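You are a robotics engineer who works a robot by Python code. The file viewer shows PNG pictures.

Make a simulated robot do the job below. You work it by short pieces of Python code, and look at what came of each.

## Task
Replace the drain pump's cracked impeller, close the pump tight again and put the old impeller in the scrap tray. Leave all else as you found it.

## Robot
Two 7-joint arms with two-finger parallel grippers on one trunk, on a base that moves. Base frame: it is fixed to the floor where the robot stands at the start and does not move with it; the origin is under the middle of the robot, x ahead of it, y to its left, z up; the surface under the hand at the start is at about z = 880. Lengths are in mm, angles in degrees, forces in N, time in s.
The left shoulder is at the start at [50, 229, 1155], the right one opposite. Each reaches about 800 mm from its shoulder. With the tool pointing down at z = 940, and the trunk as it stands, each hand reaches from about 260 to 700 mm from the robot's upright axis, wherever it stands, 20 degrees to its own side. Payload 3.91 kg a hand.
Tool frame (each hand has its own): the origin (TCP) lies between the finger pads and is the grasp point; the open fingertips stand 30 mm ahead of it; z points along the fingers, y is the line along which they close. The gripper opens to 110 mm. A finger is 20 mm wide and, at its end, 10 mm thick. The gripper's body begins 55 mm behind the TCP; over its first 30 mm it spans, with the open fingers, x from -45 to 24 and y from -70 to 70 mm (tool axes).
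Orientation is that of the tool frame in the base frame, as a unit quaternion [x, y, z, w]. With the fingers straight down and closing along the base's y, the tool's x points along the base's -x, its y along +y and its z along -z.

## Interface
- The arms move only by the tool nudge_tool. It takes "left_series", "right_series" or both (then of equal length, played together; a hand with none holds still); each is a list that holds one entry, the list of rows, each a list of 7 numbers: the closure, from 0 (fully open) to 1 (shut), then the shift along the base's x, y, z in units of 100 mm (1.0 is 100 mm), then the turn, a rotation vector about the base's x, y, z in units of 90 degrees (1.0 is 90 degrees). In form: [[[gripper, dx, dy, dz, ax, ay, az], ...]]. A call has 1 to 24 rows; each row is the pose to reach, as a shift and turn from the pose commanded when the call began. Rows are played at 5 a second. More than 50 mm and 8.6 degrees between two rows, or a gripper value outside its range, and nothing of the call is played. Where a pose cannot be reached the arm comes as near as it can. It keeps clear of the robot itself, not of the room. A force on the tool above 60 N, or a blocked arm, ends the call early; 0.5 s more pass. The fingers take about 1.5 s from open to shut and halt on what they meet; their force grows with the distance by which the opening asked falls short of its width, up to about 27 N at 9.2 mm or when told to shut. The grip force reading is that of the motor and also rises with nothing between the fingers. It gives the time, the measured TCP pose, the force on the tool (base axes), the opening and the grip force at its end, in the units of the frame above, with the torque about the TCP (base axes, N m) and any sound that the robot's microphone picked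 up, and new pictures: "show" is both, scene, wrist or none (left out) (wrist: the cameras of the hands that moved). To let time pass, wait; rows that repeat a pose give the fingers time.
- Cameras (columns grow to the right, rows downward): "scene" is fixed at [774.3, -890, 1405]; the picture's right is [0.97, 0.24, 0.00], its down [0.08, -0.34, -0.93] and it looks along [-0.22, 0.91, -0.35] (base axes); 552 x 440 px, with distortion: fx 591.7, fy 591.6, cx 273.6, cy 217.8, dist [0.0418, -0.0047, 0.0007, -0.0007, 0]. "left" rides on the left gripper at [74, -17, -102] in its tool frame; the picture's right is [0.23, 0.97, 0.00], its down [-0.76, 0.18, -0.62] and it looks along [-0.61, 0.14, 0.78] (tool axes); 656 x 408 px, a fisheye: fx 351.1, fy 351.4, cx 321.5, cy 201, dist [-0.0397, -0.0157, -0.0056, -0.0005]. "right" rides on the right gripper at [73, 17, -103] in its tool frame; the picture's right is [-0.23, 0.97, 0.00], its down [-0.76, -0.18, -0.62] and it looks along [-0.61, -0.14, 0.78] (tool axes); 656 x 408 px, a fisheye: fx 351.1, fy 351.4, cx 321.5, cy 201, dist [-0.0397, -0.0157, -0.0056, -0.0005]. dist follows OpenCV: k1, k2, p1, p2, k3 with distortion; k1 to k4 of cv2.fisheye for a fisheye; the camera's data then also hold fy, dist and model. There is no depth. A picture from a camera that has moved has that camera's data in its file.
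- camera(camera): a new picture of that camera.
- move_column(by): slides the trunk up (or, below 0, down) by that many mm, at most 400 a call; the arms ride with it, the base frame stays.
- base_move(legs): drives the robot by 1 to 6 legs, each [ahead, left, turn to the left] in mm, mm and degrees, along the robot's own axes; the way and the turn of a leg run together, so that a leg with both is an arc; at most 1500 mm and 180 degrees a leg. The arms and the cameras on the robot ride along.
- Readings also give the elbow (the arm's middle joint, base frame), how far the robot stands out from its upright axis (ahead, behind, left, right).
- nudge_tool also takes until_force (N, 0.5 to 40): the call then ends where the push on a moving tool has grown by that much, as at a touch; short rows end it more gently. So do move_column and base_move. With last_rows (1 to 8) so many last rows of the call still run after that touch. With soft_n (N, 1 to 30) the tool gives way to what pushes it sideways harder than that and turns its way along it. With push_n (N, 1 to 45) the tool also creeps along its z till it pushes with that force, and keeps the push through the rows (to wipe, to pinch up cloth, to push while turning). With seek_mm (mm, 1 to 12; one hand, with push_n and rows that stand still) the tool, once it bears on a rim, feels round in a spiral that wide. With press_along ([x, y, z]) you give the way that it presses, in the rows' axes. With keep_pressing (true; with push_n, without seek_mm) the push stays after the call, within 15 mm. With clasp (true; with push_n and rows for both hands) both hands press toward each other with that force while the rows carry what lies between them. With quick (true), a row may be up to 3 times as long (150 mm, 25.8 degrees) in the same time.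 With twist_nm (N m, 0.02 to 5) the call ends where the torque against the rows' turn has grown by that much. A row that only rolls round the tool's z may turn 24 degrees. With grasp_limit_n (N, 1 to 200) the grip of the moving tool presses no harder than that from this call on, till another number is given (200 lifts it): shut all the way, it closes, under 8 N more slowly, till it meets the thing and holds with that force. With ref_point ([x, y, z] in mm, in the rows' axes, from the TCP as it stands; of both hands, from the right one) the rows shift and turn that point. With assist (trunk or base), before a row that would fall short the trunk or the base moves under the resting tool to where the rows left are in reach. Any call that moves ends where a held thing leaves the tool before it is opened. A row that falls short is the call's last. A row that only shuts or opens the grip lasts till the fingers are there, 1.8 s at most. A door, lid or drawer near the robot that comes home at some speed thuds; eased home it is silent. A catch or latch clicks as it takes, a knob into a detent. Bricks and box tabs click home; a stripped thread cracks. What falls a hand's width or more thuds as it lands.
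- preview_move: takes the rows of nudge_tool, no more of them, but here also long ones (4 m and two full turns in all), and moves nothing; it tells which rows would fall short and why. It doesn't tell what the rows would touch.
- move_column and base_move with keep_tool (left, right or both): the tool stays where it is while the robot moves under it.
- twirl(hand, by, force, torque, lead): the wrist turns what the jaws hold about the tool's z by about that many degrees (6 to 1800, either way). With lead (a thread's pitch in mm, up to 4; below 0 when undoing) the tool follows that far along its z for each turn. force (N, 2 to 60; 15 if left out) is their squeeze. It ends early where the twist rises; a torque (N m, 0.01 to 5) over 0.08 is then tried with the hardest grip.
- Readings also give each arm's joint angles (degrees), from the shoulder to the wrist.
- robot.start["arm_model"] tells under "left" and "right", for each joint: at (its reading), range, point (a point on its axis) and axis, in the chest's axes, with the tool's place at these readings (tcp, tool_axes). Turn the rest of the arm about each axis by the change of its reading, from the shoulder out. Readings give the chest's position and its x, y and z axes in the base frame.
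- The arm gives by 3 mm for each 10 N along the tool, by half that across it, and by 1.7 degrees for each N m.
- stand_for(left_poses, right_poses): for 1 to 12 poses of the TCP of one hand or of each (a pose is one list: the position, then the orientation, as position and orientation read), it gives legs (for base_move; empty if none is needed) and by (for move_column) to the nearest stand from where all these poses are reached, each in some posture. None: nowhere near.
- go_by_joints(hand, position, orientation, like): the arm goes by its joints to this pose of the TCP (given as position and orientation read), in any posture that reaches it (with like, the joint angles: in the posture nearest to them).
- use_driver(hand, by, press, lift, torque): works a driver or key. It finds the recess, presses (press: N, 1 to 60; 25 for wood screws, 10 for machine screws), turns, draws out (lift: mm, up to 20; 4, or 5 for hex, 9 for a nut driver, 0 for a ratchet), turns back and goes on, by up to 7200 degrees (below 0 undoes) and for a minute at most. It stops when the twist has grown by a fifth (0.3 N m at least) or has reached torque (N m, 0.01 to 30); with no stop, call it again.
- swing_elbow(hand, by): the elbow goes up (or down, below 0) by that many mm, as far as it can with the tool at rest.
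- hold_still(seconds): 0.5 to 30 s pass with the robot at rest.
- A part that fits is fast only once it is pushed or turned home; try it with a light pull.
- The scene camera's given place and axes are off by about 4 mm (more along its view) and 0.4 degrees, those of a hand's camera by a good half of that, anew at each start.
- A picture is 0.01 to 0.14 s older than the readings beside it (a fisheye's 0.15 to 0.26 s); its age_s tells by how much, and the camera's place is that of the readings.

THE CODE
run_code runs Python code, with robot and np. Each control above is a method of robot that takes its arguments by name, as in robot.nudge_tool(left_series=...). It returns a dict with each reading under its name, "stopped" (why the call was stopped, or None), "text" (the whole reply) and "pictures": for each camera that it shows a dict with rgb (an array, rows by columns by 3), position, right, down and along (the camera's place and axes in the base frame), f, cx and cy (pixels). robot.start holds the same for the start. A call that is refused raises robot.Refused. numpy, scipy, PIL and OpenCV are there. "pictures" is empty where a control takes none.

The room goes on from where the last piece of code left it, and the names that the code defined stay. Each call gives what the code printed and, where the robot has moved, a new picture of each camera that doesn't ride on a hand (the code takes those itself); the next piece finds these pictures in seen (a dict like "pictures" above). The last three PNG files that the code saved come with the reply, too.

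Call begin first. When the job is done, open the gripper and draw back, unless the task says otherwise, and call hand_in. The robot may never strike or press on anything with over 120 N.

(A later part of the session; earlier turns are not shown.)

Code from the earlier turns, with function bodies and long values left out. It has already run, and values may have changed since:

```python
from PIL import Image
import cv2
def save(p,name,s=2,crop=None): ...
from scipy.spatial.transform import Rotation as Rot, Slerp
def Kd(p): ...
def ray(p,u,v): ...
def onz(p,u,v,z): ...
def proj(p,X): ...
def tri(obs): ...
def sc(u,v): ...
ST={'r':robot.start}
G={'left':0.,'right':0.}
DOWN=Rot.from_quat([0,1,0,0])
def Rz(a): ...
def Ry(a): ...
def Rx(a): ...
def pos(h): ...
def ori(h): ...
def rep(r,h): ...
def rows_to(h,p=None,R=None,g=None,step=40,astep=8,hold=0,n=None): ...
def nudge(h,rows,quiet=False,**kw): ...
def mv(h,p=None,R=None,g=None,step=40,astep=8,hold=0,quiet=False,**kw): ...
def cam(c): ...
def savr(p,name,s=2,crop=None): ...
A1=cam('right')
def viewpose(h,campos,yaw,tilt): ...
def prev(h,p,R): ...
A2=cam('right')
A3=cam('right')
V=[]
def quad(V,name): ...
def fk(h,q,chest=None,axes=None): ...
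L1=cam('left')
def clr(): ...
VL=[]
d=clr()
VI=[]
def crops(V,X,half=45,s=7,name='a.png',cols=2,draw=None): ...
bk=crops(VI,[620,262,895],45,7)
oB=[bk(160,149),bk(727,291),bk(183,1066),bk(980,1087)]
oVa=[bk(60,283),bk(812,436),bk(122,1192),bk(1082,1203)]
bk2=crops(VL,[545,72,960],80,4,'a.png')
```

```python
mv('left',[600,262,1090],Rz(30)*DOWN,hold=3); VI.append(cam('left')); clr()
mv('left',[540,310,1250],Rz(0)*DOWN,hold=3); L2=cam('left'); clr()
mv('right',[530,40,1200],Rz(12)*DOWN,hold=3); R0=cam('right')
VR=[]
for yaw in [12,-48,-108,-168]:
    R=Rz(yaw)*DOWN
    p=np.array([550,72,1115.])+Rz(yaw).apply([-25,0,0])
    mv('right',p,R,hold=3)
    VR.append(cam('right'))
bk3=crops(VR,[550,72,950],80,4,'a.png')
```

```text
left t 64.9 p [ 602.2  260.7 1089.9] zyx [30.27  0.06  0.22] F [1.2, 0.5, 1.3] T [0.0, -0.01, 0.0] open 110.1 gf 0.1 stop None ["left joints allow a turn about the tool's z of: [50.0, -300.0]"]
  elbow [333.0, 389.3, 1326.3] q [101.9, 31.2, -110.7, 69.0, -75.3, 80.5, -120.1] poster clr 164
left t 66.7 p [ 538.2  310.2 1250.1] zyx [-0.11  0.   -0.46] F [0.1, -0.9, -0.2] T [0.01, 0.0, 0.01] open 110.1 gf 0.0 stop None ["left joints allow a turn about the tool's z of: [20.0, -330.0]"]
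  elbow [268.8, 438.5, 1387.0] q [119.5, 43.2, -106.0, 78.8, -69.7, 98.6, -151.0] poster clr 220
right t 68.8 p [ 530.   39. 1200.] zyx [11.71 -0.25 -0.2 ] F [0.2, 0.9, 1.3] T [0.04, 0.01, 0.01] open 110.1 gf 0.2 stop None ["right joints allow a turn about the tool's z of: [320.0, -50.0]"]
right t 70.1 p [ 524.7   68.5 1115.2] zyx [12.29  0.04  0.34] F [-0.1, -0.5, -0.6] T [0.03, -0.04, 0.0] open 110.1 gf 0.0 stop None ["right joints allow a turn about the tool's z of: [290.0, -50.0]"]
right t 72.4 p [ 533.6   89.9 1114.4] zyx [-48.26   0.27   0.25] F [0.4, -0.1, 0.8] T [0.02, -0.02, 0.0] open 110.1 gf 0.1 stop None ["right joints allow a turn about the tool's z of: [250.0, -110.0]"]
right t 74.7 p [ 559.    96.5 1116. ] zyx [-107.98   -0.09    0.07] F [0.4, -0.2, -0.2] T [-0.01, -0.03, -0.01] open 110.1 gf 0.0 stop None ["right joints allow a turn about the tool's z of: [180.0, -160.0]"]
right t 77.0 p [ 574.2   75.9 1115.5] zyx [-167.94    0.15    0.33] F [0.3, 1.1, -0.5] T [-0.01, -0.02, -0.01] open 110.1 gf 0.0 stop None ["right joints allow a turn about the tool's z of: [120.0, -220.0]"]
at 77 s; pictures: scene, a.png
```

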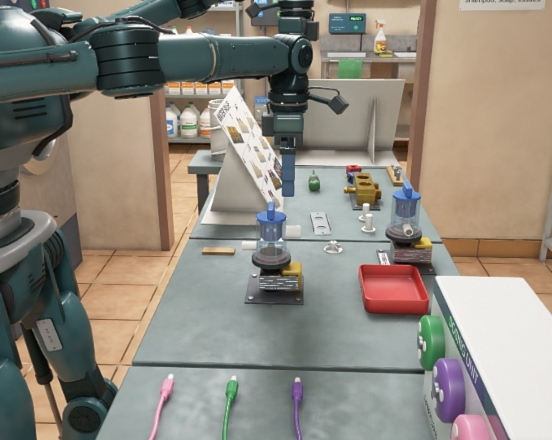

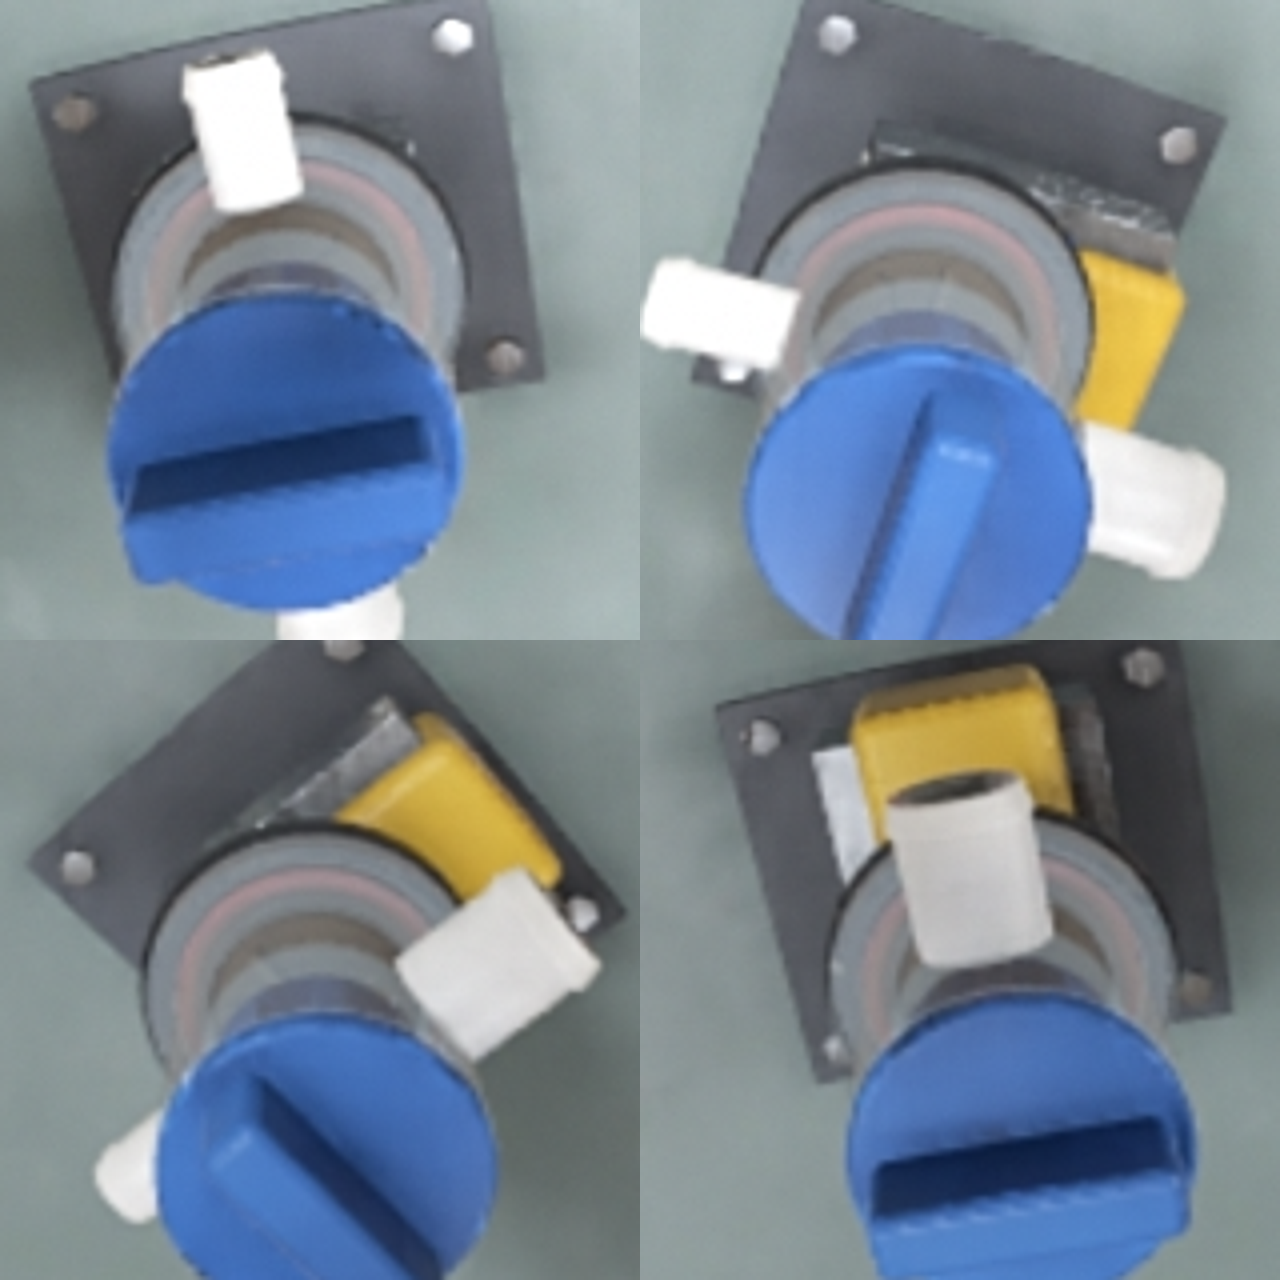

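```python
from scipy.optimize import least_squares
def c6(u,v): return (240+(u+.5)/6-.5,(v+.5)/6-.5)
def r2(u,v): return (655-((u+.5)/2-.5),407-((v+.5)/2-.5))
def s2(u,v): return ((u+.5)/2-.5,(v+.5)/2-.5)
OB=[]
def add(c,k,o,old=False): OB.append((c,k,o[0],o[1],o[2],old))
for k,u,v in [('S1',73,113),('S2',453,36),('S3',506,355),('S2',837,35),('S3',1178,145),('S2',77,867),('S3',763,737),('S4',1143,667),('S1',1194,986)]: add('right',k,bk3(u,v))
for k,u,v in [('S1',186,296),('S2',666,96),('S3',840,511)]: add('right',k,(A1,*c6(u,v)),True)
add('right','S2',(A2,*r2(551,775)),True);add('right','S4',(A2,*r2(871,703)),True)
add('right','S3',(A3,*r2(516,717)),True);add('right','S1',(A3,*r2(811,752)),True)
for k,u,v in [('S1',109,77),('S2',484,85),('S3',458,396),('S4',677,133),('S2',1151,283),('S1',554,754),('S4',1190,660),('S2',808,961)]: add('left',k,bk2(u,v))
for k,u,v in [('S3',536,105),('S2',547,195),('S4',615,73)]: add('left',k,(VI[0],u,v))
add('left','S3',(VI[3],755-656,438-408))
add('left','S2',(L1,*s2(451,67)));add('left','S3',(L1,*s2(458,169)))
for o in oB: add('left','B',o)
def corr(p,m):
    A=np.array([p['right'],p['down'],p['along']]); q=dict(p)
    q['position']=np.array(p['position'])+m[:3]@A
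    B=Rot.from_rotvec(m[3:6],degrees=True).as_matrix().T@A
    q['right'],q['down'],q['along']=B; return q
def bundle():
    keys=sorted({o[1] for o in OB})
    X0=[tri([(o[2],o[3],o[4]) for o in OB if o[1]==k])[0] for k in keys]
    def f(x,full=False):
        m={'left':x[:6],'right':x[6:12]}; off=np.r_[x[12:14],0]; X=x[14:].reshape(-1,3)
        res=[proj(corr(o[2],m[o[0]]),X[keys.index(o[1])]+(off if o[5] else 0))[0]-[o[3],o[4]] for o in OB]
        if full: return res
        return np.r_[np.ravel(res)/0.6,x[:3]/2.5,x[3:6]/.25,x[6:9]/2.5,x[9:12]/.25,x[12:14]/2]
    s=least_squares(f,np.r_[np.zeros(14),np.ravel(X0)],loss='soft_l1',f_scale=2)
    x=s.x; print('L',x[:6],'R',x[6:12],'off',x[12:14])
    for k,X in zip(keys,x[14:].reshape(-1,3)): print(k,X)
    print(np.array(f(x,True)).round(1).tolist())
    return {'left':x[:6],'right':x[6:12]},dict(zip(keys,x[14:].reshape(-1,3)))
MT,PT=bundle()
bk4=crops([VI[4],L1,L2,VL[1]],PT['B'],30,10,'a.png')
```

```text
L [ 1.67  3.79  3.1   0.06 -0.2   0.39] R [ 1.48  0.11  1.76  0.03 -0.31  0.04] off [0.16 0.28]
B [634.51 268.99 898.43]
S1 [519.92  13.46 883.47]
S2 [503.09 103.19 886.17]
S3 [586.34 117.82 885.37]
S4 [603.21  29.62 885.43]
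[[-0.4, 0.9], [-0.0, 1.2], [-0.5, 1.2], [1.1, -0.3], [0.5, 0.4], [1.8, -0.3], [-0.3, -0.2], [-0.6, -0.8], [-0.1, -0.8], [-0.4, -0.2], [-0.3, -0.3], [-0.9, -0.3], [-0.1, 0.1], [-0.6, -0.0], [0.7, -0.0], [1.0, -0.1], [0.1, -0.5], [0.3, -0.4], [0.3, -1.0], [1.2, 0.2], [0.9, -0.7], [1.2, 0.4], [-0.3, 1.9], [-0.0, 2.9], [-0.5, 0.3], [-1.1, 0.2], [0.9, -0.8], [0.2, -0.0], [-1.6, 0.1], [-2.3, -0.5], [-0.4, 0.0], [0.1, 0.4], [-0.1, -1.2], [-0.1, 0.5]]
at 77 s; pictures: a.png
```

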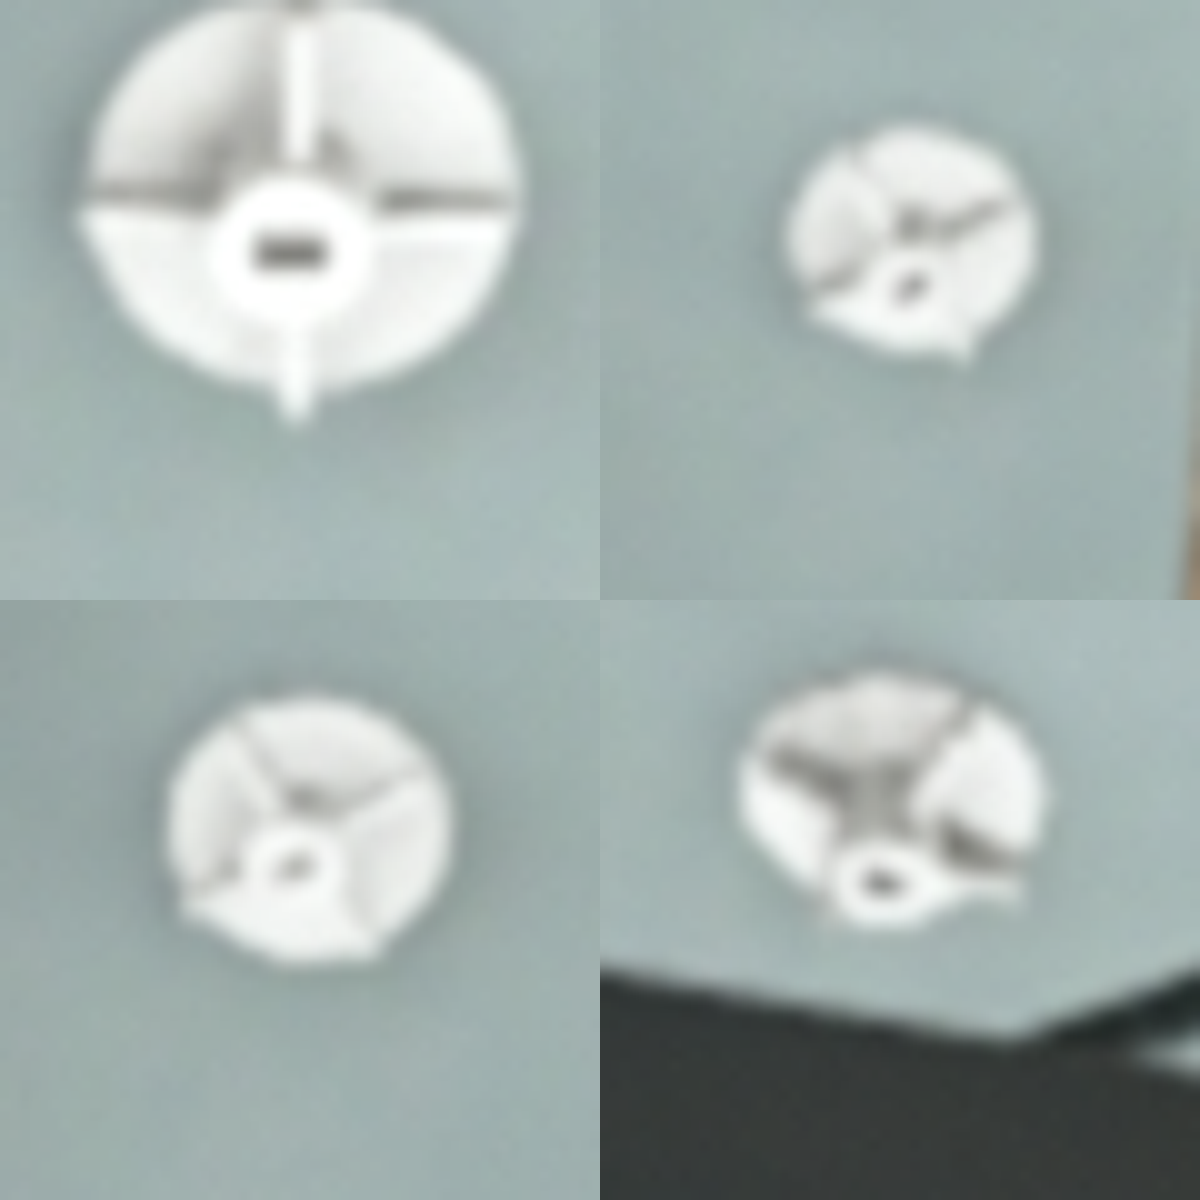

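```python
for u,v in [(291,253),(911,287),(295,866),(882,884)]: add('left','B',bk4(u,v))
MT,PT=bundle()
def C(c,p): return corr(p,MT[c])
def circ(c,r,n=60):
    a=np.linspace(0,2*np.pi,n,endpoint=False); return np.c_[c[0]+r*np.cos(a),c[1]+r*np.sin(a),np.full(n,c[2])]
from scipy.spatial import ConvexHull
def hull_d(P2,Q):
    e=ConvexHull(P2).equations; return (Q@e[:,:2].T+e[:,2]).max(1)
def blue_pts(p,X,rad=70):
    im=cv2.resize(p['rgb'],None,fx=4,fy=4,interpolation=cv2.INTER_CUBIC); hsv=cv2.cvtColor(im,cv2.COLOR_RGB2HSV)
    m=((hsv[...,0]>98)&(hsv[...,0]<118)&(hsv[...,1]>85)).astype(np.uint8)
    m=cv2.morphologyEx(m,cv2.MORPH_OPEN,np.ones((5,5),np.uint8))
    c=proj(p,X)[0]*4; cs,_=cv2.findContours(m,cv2.RETR_EXTERNAL,cv2.CHAIN_APPROX_NONE)
    k=[k for k in cs if cv2.pointPolygonTest(k,(float(c[0]),float(c[1])),False)>0][0]
    return (k[::10,0]+.5)/4-.5
CV=[C('left',p) for p in VL]+[C('right',p) for p in VR+[R0,A1]+V]
BP=[blue_pts(p,[548,66,1030]) for p in CV]
def f(x):
    out=[]
    for p,b in zip(CV,BP):
        d=hull_d(proj(p,np.vstack([circ([x[0],x[1],x[2]],x[3]),circ([x[0],x[1],x[2]-4],x[3])])),b)
        out.append(d)
    return np.concatenate(out)
s=least_squares(f,[548,66,1030,30],loss='cauchy',f_scale=.7); print(s.x, np.median(abs(s.fun)))
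cap=s.x
SV=[C('right',A2),C('right',A3),C('right',VR[1]),C('left',VL[0])]
crops(SV,[cap[0],cap[1],975],105,3,'a.png',draw=[(circ(cap[:3],cap[3]),(255,255,0)),(circ([cap[0],cap[1],950],36),(255,0,0))])
```

```text
L [ 1.72  3.74  3.17  0.05 -0.19  0.31] R [ 1.47  0.07  1.77  0.03 -0.31  0.05] off [0.06 0.29]
B [634.47 269.05 898.38]
S1 [519.98  13.48 883.53]
S2 [503.2  103.18 886.12]
S3 [586.47 117.83 885.35]
S4 [603.35  29.7  885.34]
[[-0.4, 1.0], [-0.1, 1.3], [-0.5, 1.3], [1.2, -0.2], [0.6, 0.5], [1.8, -0.4], [-0.4, -0.3], [-0.7, -0.9], [-0.1, -0.8], [-0.4, -0.2], [-0.3, -0.3], [-0.9, -0.3], [-0.1, 0.1], [-0.5, -0.0], [0.7, 0.0], [1.0, -0.1], [0.2, -0.6], [0.4, -0.4], [0.2, -0.9], [1.1, 0.2], [0.8, -0.8], [1.3, 0.3], [-0.2, 1.7], [-0.0, 2.6], [-0.5, 0.4], [-1.1, 0.3], [0.9, -0.7], [0.2, -0.2], [-1.5, -0.1], [-2.3, -0.6], [-0.6, 0.0], [0.0, 0.4], [-0.1, -1.3], [-0.1, 0.3], [-0.2, 0.2], [-1.3, -0.7], [0.2, 1.5], [2.1, 0.0]]
[ 545.31   65.15 1026.68   26.93] 1.148385593889941
at 77 s; pictures: a.png
```

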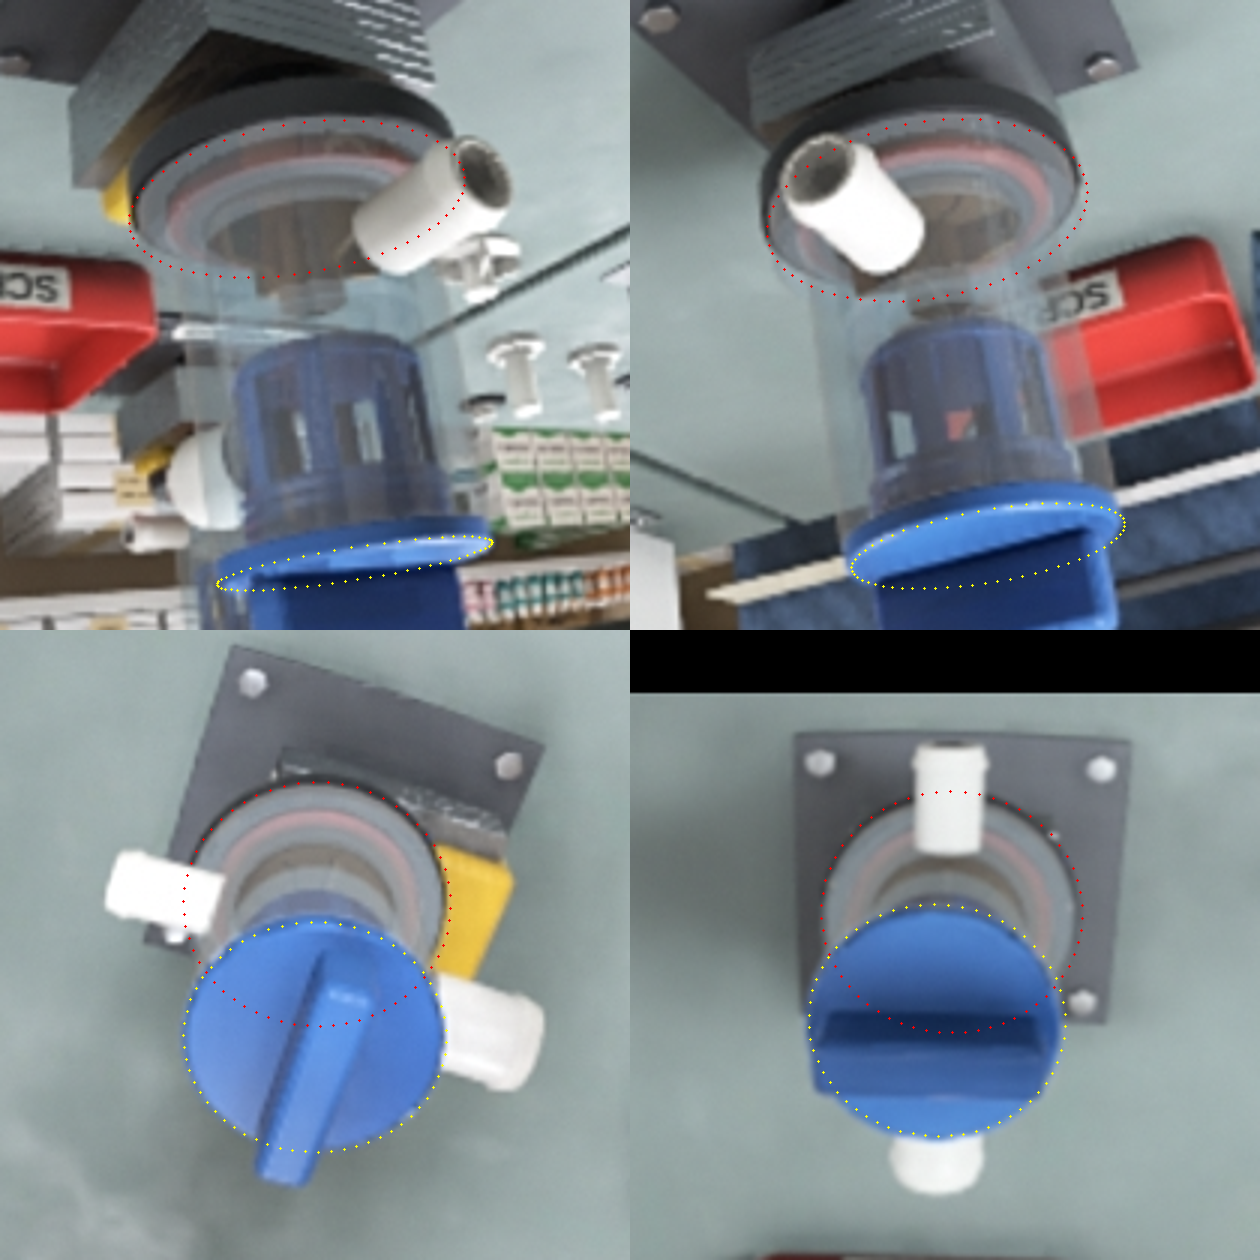

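```python
AX=np.array([545.3,64.8])
Rg=Rz(-169)*DOWN
mv('right',[*AX,1100],Rg,g=0.25,hold=3)
mv('right',[*AX,1060],Rg,hold=2,until_force=6)
mv('right',[*AX,1004],Rg,hold=2,until_force=6)
g0=cam('right'); save(g0,'a.png'); save(cam('scene'),'s.png',5,(215,130,335,310))
```

```text
right t 78.0 p [ 544.9   62.7 1099.8] zyx [-168.86    0.09   -0.24] F [-0.3, 0.5, 0.8] T [0.01, -0.02, -0.02] open 82.9 gf 0.0 stop None ["right joints allow a turn about the tool's z of: [130.0, -230.0]"]
right t 80.2 p [ 546.2   68.1 1060.2] zyx [-168.86    0.09   -0.24] F [0.1, -0.1, 0.2] T [0.03, 0.01, -0.03] open 82.9 gf 0.1 stop None ["right joints allow a turn about the tool's z of: [110.0, -230.0]"]
right t 83.0 p [ 546.7   62.6 1003.4] zyx [-169.1    -0.24   -0.09] F [-0.2, -0.5, -0.2] T [-0.01, 0.0, 0.01] open 82.9 gf 0.2 stop None ["right joints allow a turn about the tool's z of: [110.0, -230.0]"]
at 83 s; pictures: scene, a.png, s.png
```

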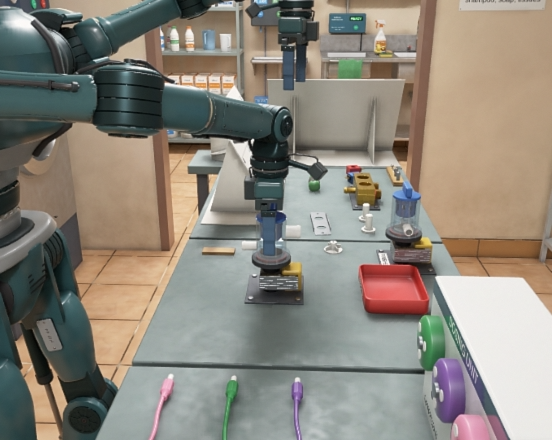

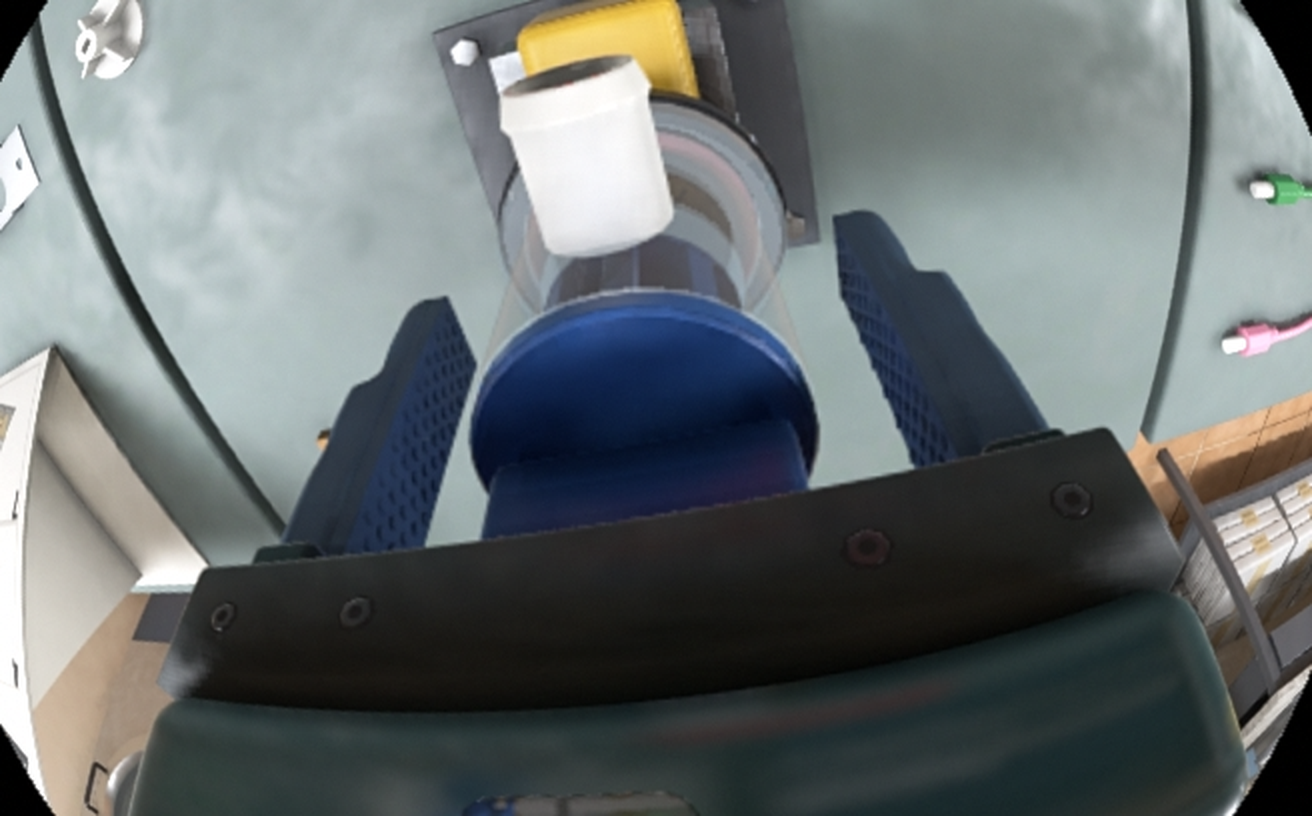

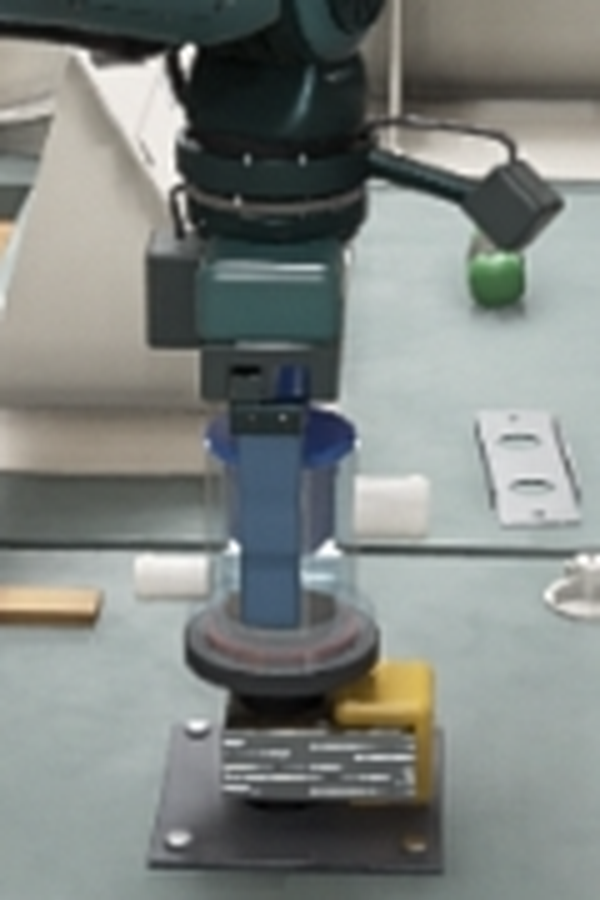

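```python
EST={h:[pos(h),ori(h),1] for h in ['left','right']}
def rows_to(h,p=None,R=None,g=None,step=40,astep=8,hold=0,n=None):
    p0,R0=EST[h][:2]
    p=p0 if p is None else np.array(p,float); R=R0 if R is None else R
    g=G[h] if g is None else g
    d=p-p0; rv=(R*R0.inv()).as_rotvec(degrees=True)
    if n is None: n=max(1,int(np.ceil(np.linalg.norm(d)/step)),int(np.ceil(np.linalg.norm(rv)/astep)))
    rows=[[g,*(d*(i+1)/n/100),*(rv*(i+1)/n/90)] for i in range(n)]
    rows+= [rows[-1]]*hold
    return [[float(x) for x in r] for r in rows]
def resync(h): EST[h]=[pos(h),ori(h),1]
def nudge(h,rows,quiet=False,fuse=True,**kw):
    r=robot.nudge_tool(**{h+'_series':[rows]},**kw); ST['r']=r; G[h]=rows[-1][0]
    e=EST[h]; e[0]=e[0]+np.array(rows[-1][1:4])*100; e[1]=Rot.from_rotvec(np.array(rows[-1][4:7])*90,degrees=True)*e[1]
    if r['stopped'] or 'out of reach' in r['text'] or any(k in kw for k in ['push_n','soft_n','ref_point']): resync(h)
    elif fuse:
        e[2]=min(e[2]+1,6); k=1/e[2]
        e[0]=e[0]+k*(pos(h)-e[0]); e[1]=Rot.from_rotvec(k*(ori(h)*e[1].inv()).as_rotvec())*e[1]
    if not quiet: rep(r,h)
    return r
def rep(r,h):
    o=Rot.from_quat(r[h+'_orientation']); e=(o*DOWN.inv()).as_euler('zyx',degrees=True)
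    extra=[l for l in r['text'].split('\n') if not any(l.startswith(k) for k in ['time','left_','right_','trunk','robot x','stands','chest','left joints allow','right joints allow'])]
    F=r.get(h+'_mean force',r[h+'_wrist_force'])
    print(h[0],'t',r['time'],'p',np.array(r[h+'_position']),'est',EST[h][0].round(1),'zyx',e.round(1),'F',F,'T',r[h+'_ft_torque'],'op',r[h+'_opening'],'gf',r[h+'_grasp_force'],r['stopped'] or '',extra or '')
def tool2base(h,X): return pos(h)+ori(h).apply(X)
def fingers(h,op=None):
    w=(ST['r'][h+'_opening'] if op is None else op)/2; L=[]
    for s in [-1,1]:
        L+= [np.linspace([-10,s*w,-40],[-10,s*w,30],30),np.linspace([10,s*w,-40],[10,s*w,30],30),np.linspace([-10,s*w,30],[10,s*w,30],10)]
    return tool2base(h,np.vstack(L))
def ov(p,draw,name='a.png',s=2,crop=None):
    crop=crop or (0,0,p['rgb'].shape[1],p['rgb'].shape[0])
    im=Image.fromarray(p['rgb']).crop(crop); im=np.array(im.resize((im.width*s,im.height*s),Image.BICUBIC))
    for pts,col in draw:
        for q in (proj(p,pts)-crop[:2]+.5)*s-.5: cv2.circle(im,(int(round(q[0])),int(round(q[1]))),1,col,-1)
    Image.fromarray(im).save(name)
ov(C('right',g0),[(fingers('right'),(255,0,0)),(circ([*AX,1026.3],26.8),(255,255,0)),(circ([*AX,950],35),(0,255,0))],s=4,crop=(150,20,500,300))
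```

```text
at 83 s; pictures: a.png
```

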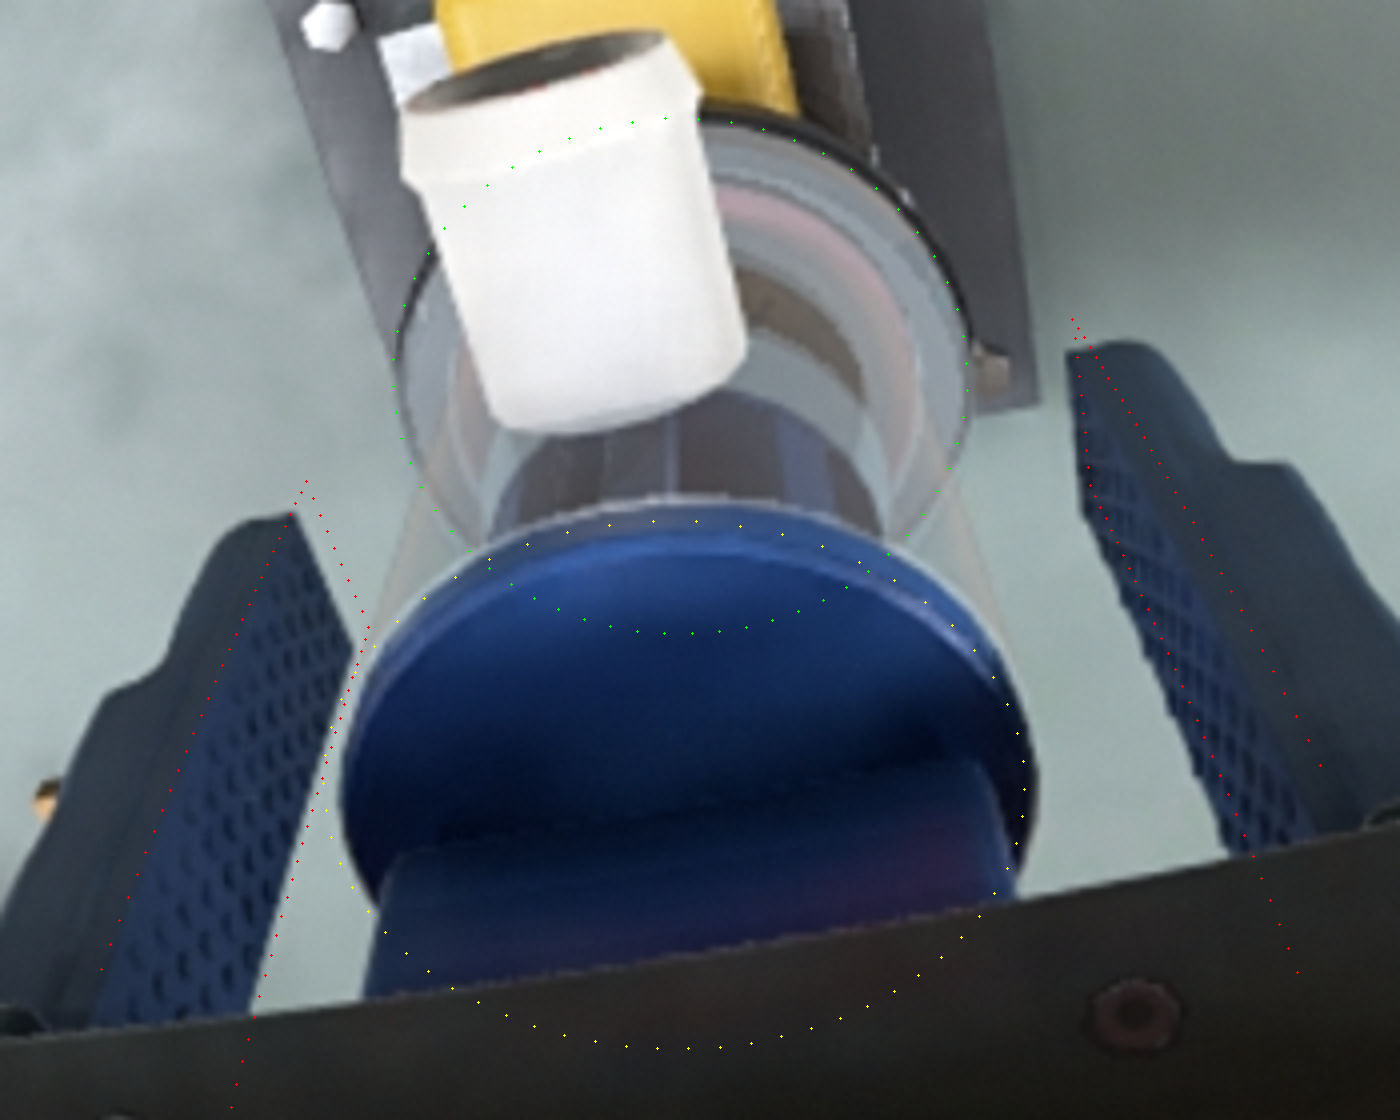

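```python
mv('right',[545.0,64.3,1003.5],Rg,hold=3)
r=mv('right',g=0.42,hold=3)
r=mv('right',g=1.0,hold=6,grasp_limit_n=200)
r=robot.hold_still(seconds=1); ST['r']=r; rep(r,'right')
g1=cam('right'); save(g1,'a.png')
```

```text
r t 83.9 p [ 544.2   65.7 1003.6] est [ 544.6   65.  1003.6] zyx [-169.2    0.1    0.3] F [-0.37, 0.06, -0.03] T [-0.03, 0.01, 0.0] op 82.9 gf 0.1  
r t 85.3 p [ 544.2   65.8 1003.6] est [ 544.5   65.3 1003.6] zyx [-169.2    0.1    0.3] F [0.04, -0.05, -0.17] T [0.02, -0.02, -0.02] op 63.9 gf 0.2  
r t 87.3 p [ 544.2   63.4 1003.5] est [ 544.4   64.8 1003.6] zyx [-169.3    0.1    0.1] F [0.02, -3.9, 0.44] T [0.11, 0.08, -0.02] op 54.5 gf 26.4  
r t 88.3 p [ 544.2   63.4 1003.5] est [ 544.4   64.8 1003.6] zyx [-169.3    0.1    0.1] F [-0.01, -4.72, 0.51] T [0.05, 0.02, 0.03] op 54.5 gf 26.6
at 88 s; pictures: scene, a.png
```

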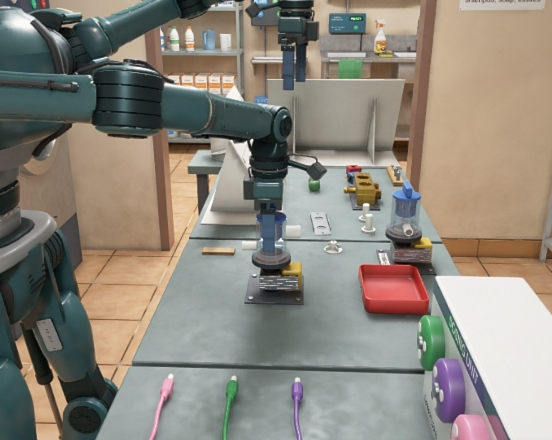

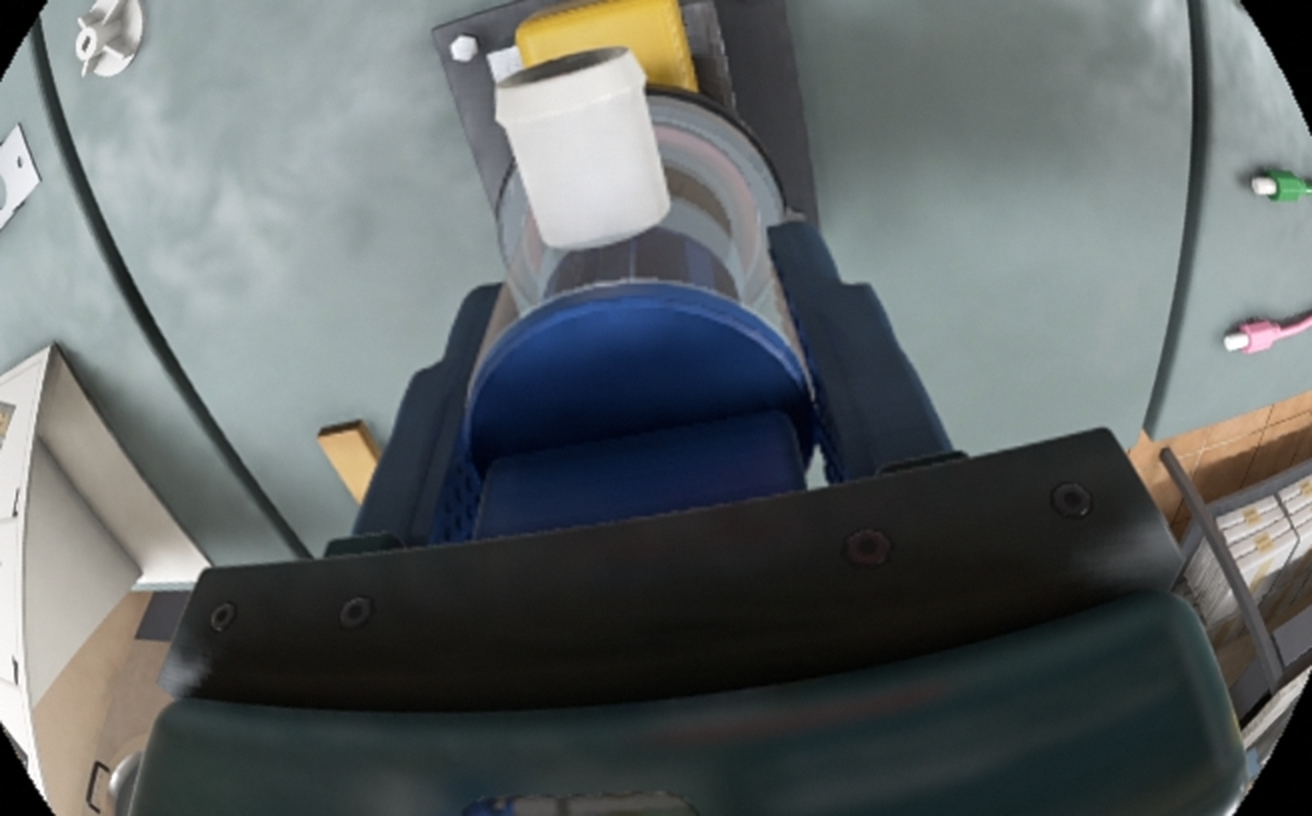

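```python
def step(h,d=(0,0,0),yaw=0,hold=2,n=1,rot=None,**kw):
    rv=np.array([0,0,yaw],float) if rot is None else np.array(rot,float)
    rows=[[float(G[h]),*[float(x)*(i+1)/n/100 for x in d],*[float(x)*(i+1)/n/90 for x in rv]] for i in range(n)]
    return nudge(h,rows+[rows[-1]]*hold,**kw)
step('right',(0,-0.9,0),fuse=False)
LOCK=[EST['right'][0].copy(),EST['right'][1]]
for i in range(4):
    r=step('right',yaw=3,fuse=False,twist_nm=1.5)
    if r['stopped']: break
g2=cam('right'); save(g2,'a.png')
```

```text
r t 89.0 p [ 544.2   63.4 1003.5] est [ 544.4   63.9 1003.6] zyx [-169.3    0.1    0.1] F [-0.42, -4.93, 0.78] T [0.06, -0.01, 0.03] op 54.5 gf 27.2  
r t 89.7 p [ 544.3   63.3 1003.5] est [ 544.4   63.9 1003.6] zyx [-167.1    0.1    0.1] F [1.81, -2.71, -0.27] T [-0.23, -0.03, -0.41] op 54.5 gf 27.2  
r t 90.4 p [ 544.3   63.2 1003.5] est [ 544.4   63.9 1003.6] zyx [-164.3    0.     0.1] F [1.63, -2.41, 0.03] T [-0.2, -0.05, -0.41] op 54.5 gf 26.7  
r t 91.1 p [ 544.3   63.  1003.6] est [ 544.4   63.9 1003.6] zyx [-161.1    0.     0.1] F [1.6, -3.62, 0.14] T [0.04, 0.03, -0.42] op 54.5 gf 26.9  
r t 91.8 p [ 544.4   62.9 1003.6] est [ 544.4   63.9 1003.6] zyx [-158.     0.1   -0. ] F [1.65, -3.53, 0.46] T [0.08, 0.06, -0.34] op 54.5 gf 26.5
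at 92 s; pictures: scene, a.png
```

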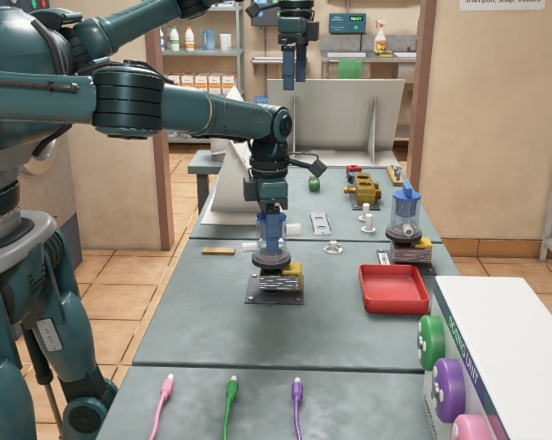

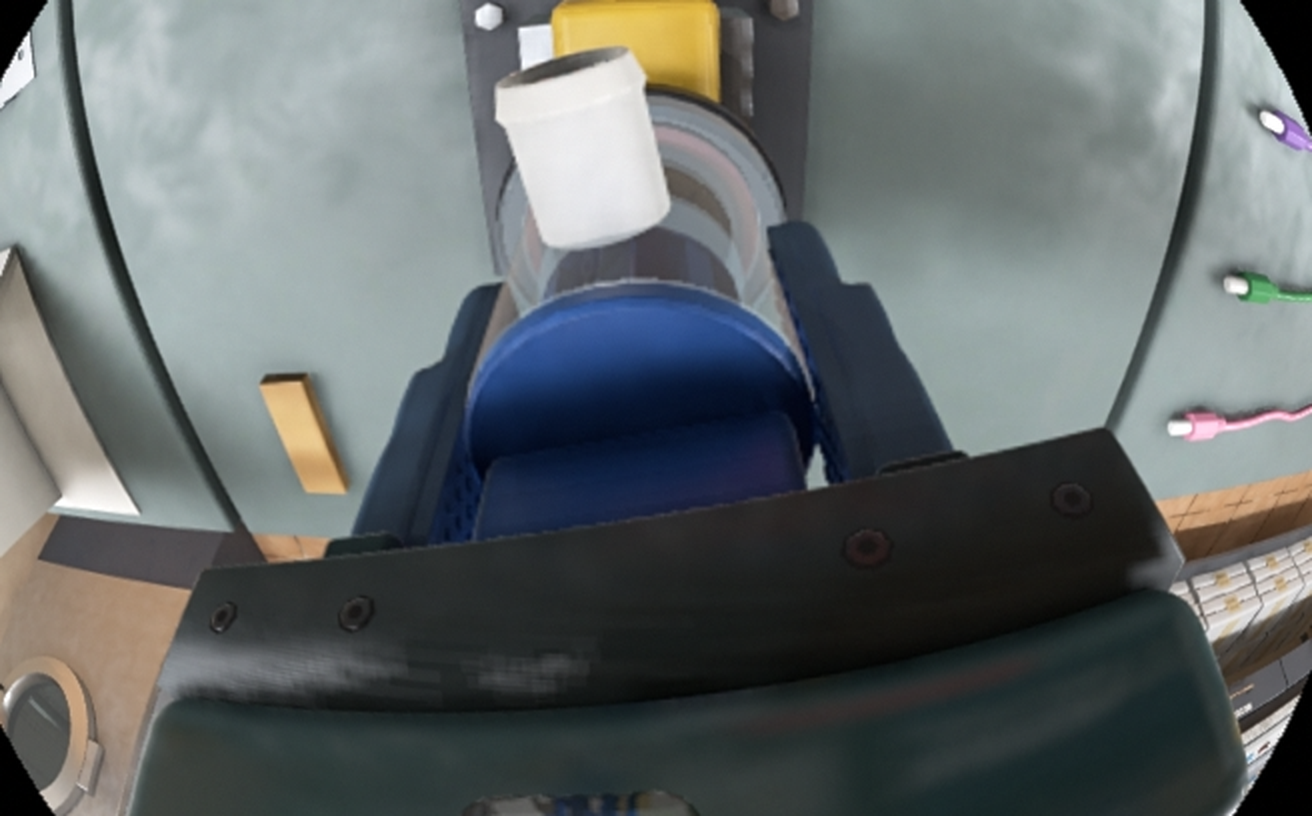

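```python
for i in range(10):
    r=step('right',yaw=4,fuse=False,twist_nm=0.6)
    if r['stopped'] or abs(r['right_ft_torque'][2])>0.8 or abs(r['right_mean force'][2])>12: break
g2=cam('right'); save(g2,'a.png')
```

```text
r t 92.5 p [ 544.2   63.5 1003.5] est [ 544.4   63.9 1003.6] zyx [-154.1    0.1    0.1] F [1.84, -3.39, 0.46] T [0.09, 0.07, -0.26] op 54.5 gf 26.3  
r t 93.2 p [ 544.2   63.3 1003.6] est [ 544.4   63.9 1003.6] zyx [-150.     0.1    0.1] F [1.94, -3.78, 0.94] T [0.09, 0.03, -0.25] op 54.5 gf 27.2  
r t 93.9 p [ 544.3   63.2 1003.6] est [ 544.4   63.9 1003.6] zyx [-146.     0.1   -0. ] F [2.12, -5.39, 0.82] T [0.09, 0.06, -0.15] op 54.5 gf 27.1  
r t 94.6 p [ 544.5   63.  1003.7] est [ 544.4   63.9 1003.6] zyx [-141.7    0.2   -0.1] F [2.07, -5.77, 0.8] T [0.05, 0.1, -0.12] op 54.5 gf 26.3  
r t 95.3 p [ 543.9   61.7 1003.7] est [ 544.4   63.9 1003.6] zyx [-137.8    0.1   -0.1] F [3.93, -4.18, 1.27] T [0.04, 0.14, -0.05] op 54.5 gf 27.5  
r t 96.0 p [ 544.    61.5 1003.7] est [ 544.4   63.9 1003.6] zyx [-133.7    0.1   -0. ] F [4.96, -4.5, 1.04] T [0.07, 0.11, -0.05] op 54.5 gf 26.9  
r t 96.7 p [ 544.2   61.4 1003.8] est [ 544.4   63.9 1003.6] zyx [-129.7    0.1   -0. ] F [2.04, -6.44, 1.36] T [0.12, 0.04, -0.03] op 54.5 gf 26.7  
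r t 97.4 p [ 544.3   61.3 1003.9] est [ 544.4   63.9 1003.6] zyx [-125.7    0.1   -0.1] F [4.38, -6.34, 0.95] T [0.13, 0.12, -0.06] op 54.5 gf 27.3  
r t 98.1 p [ 545.    62.4 1004.2] est [ 544.4   63.9 1003.6] zyx [-121.7    0.1   -0.1] F [5.02, -6.79, 0.93] T [0.09, 0.12, -0.05] op 54.5 gf 27.0  
r t 98.8 p [ 545.1   62.3 1004.3] est [ 544.4   63.9 1003.6] zyx [-117.5   -0.    -0.3] F [4.72, -5.91, 1.18] T [0.08, 0.1, -0.06] op 54.5 gf 26.6
at 99 s; pictures: scene, a.png
```

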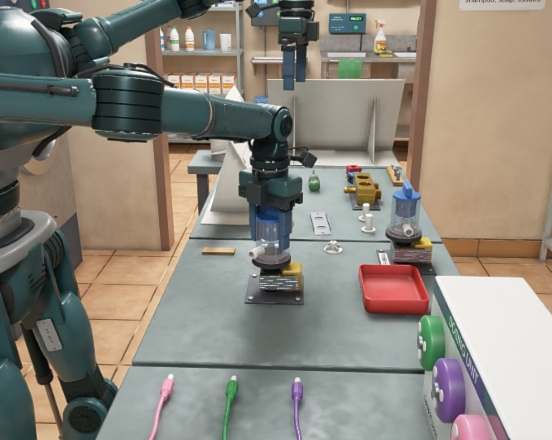

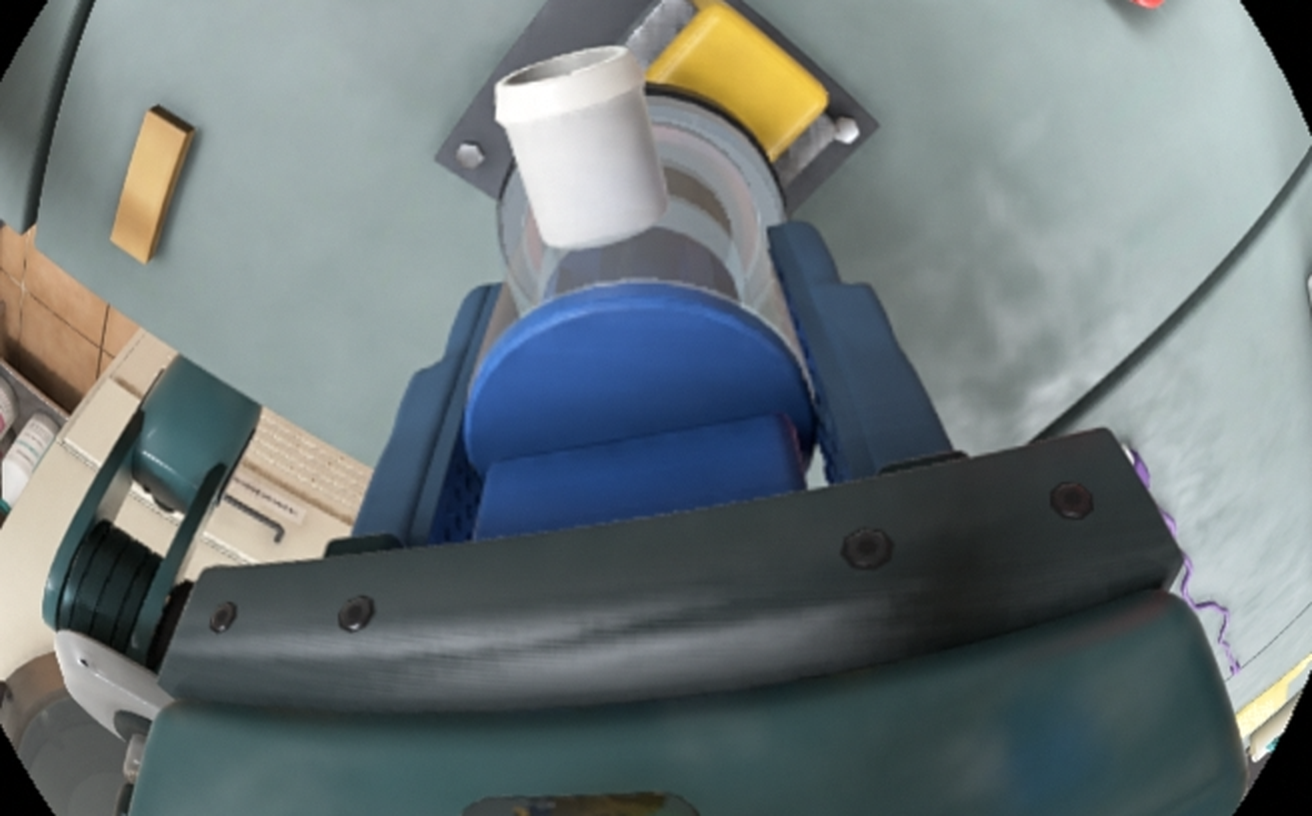

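```python
step('right',(0.9,-1.3,0),fuse=False)
r=step('right',(0,0,1.5),fuse=False)
if r['right_mean force'][2]>-6: r=step('right',(0,0,1.5),fuse=False)
```

```text
r t 99.5 p [ 545.1   62.3 1004.3] est [ 545.3   62.6 1003.6] zyx [-117.5   -0.    -0.3] F [4.36, -4.37, 0.77] T [0.04, 0.03, -0.04] op 54.5 gf 27.3  
r t 100.2 p [ 545.1   62.3 1004.3] est [ 545.3   62.6 1005. ] zyx [-117.2    0.    -0.2] F [5.03, -4.01, -1.14] T [0.08, 0.04, -0.07] op 54.5 gf 26.5  
r t 100.9 p [ 545.1   62.3 1004.3] est [ 545.3   62.6 1006.6] zyx [-117.2    0.    -0.2] F [4.54, -3.58, -3.2] T [0.06, 0.02, -0.04] op 54.5 gf 26.5
at 101 s; pictures: scene
```

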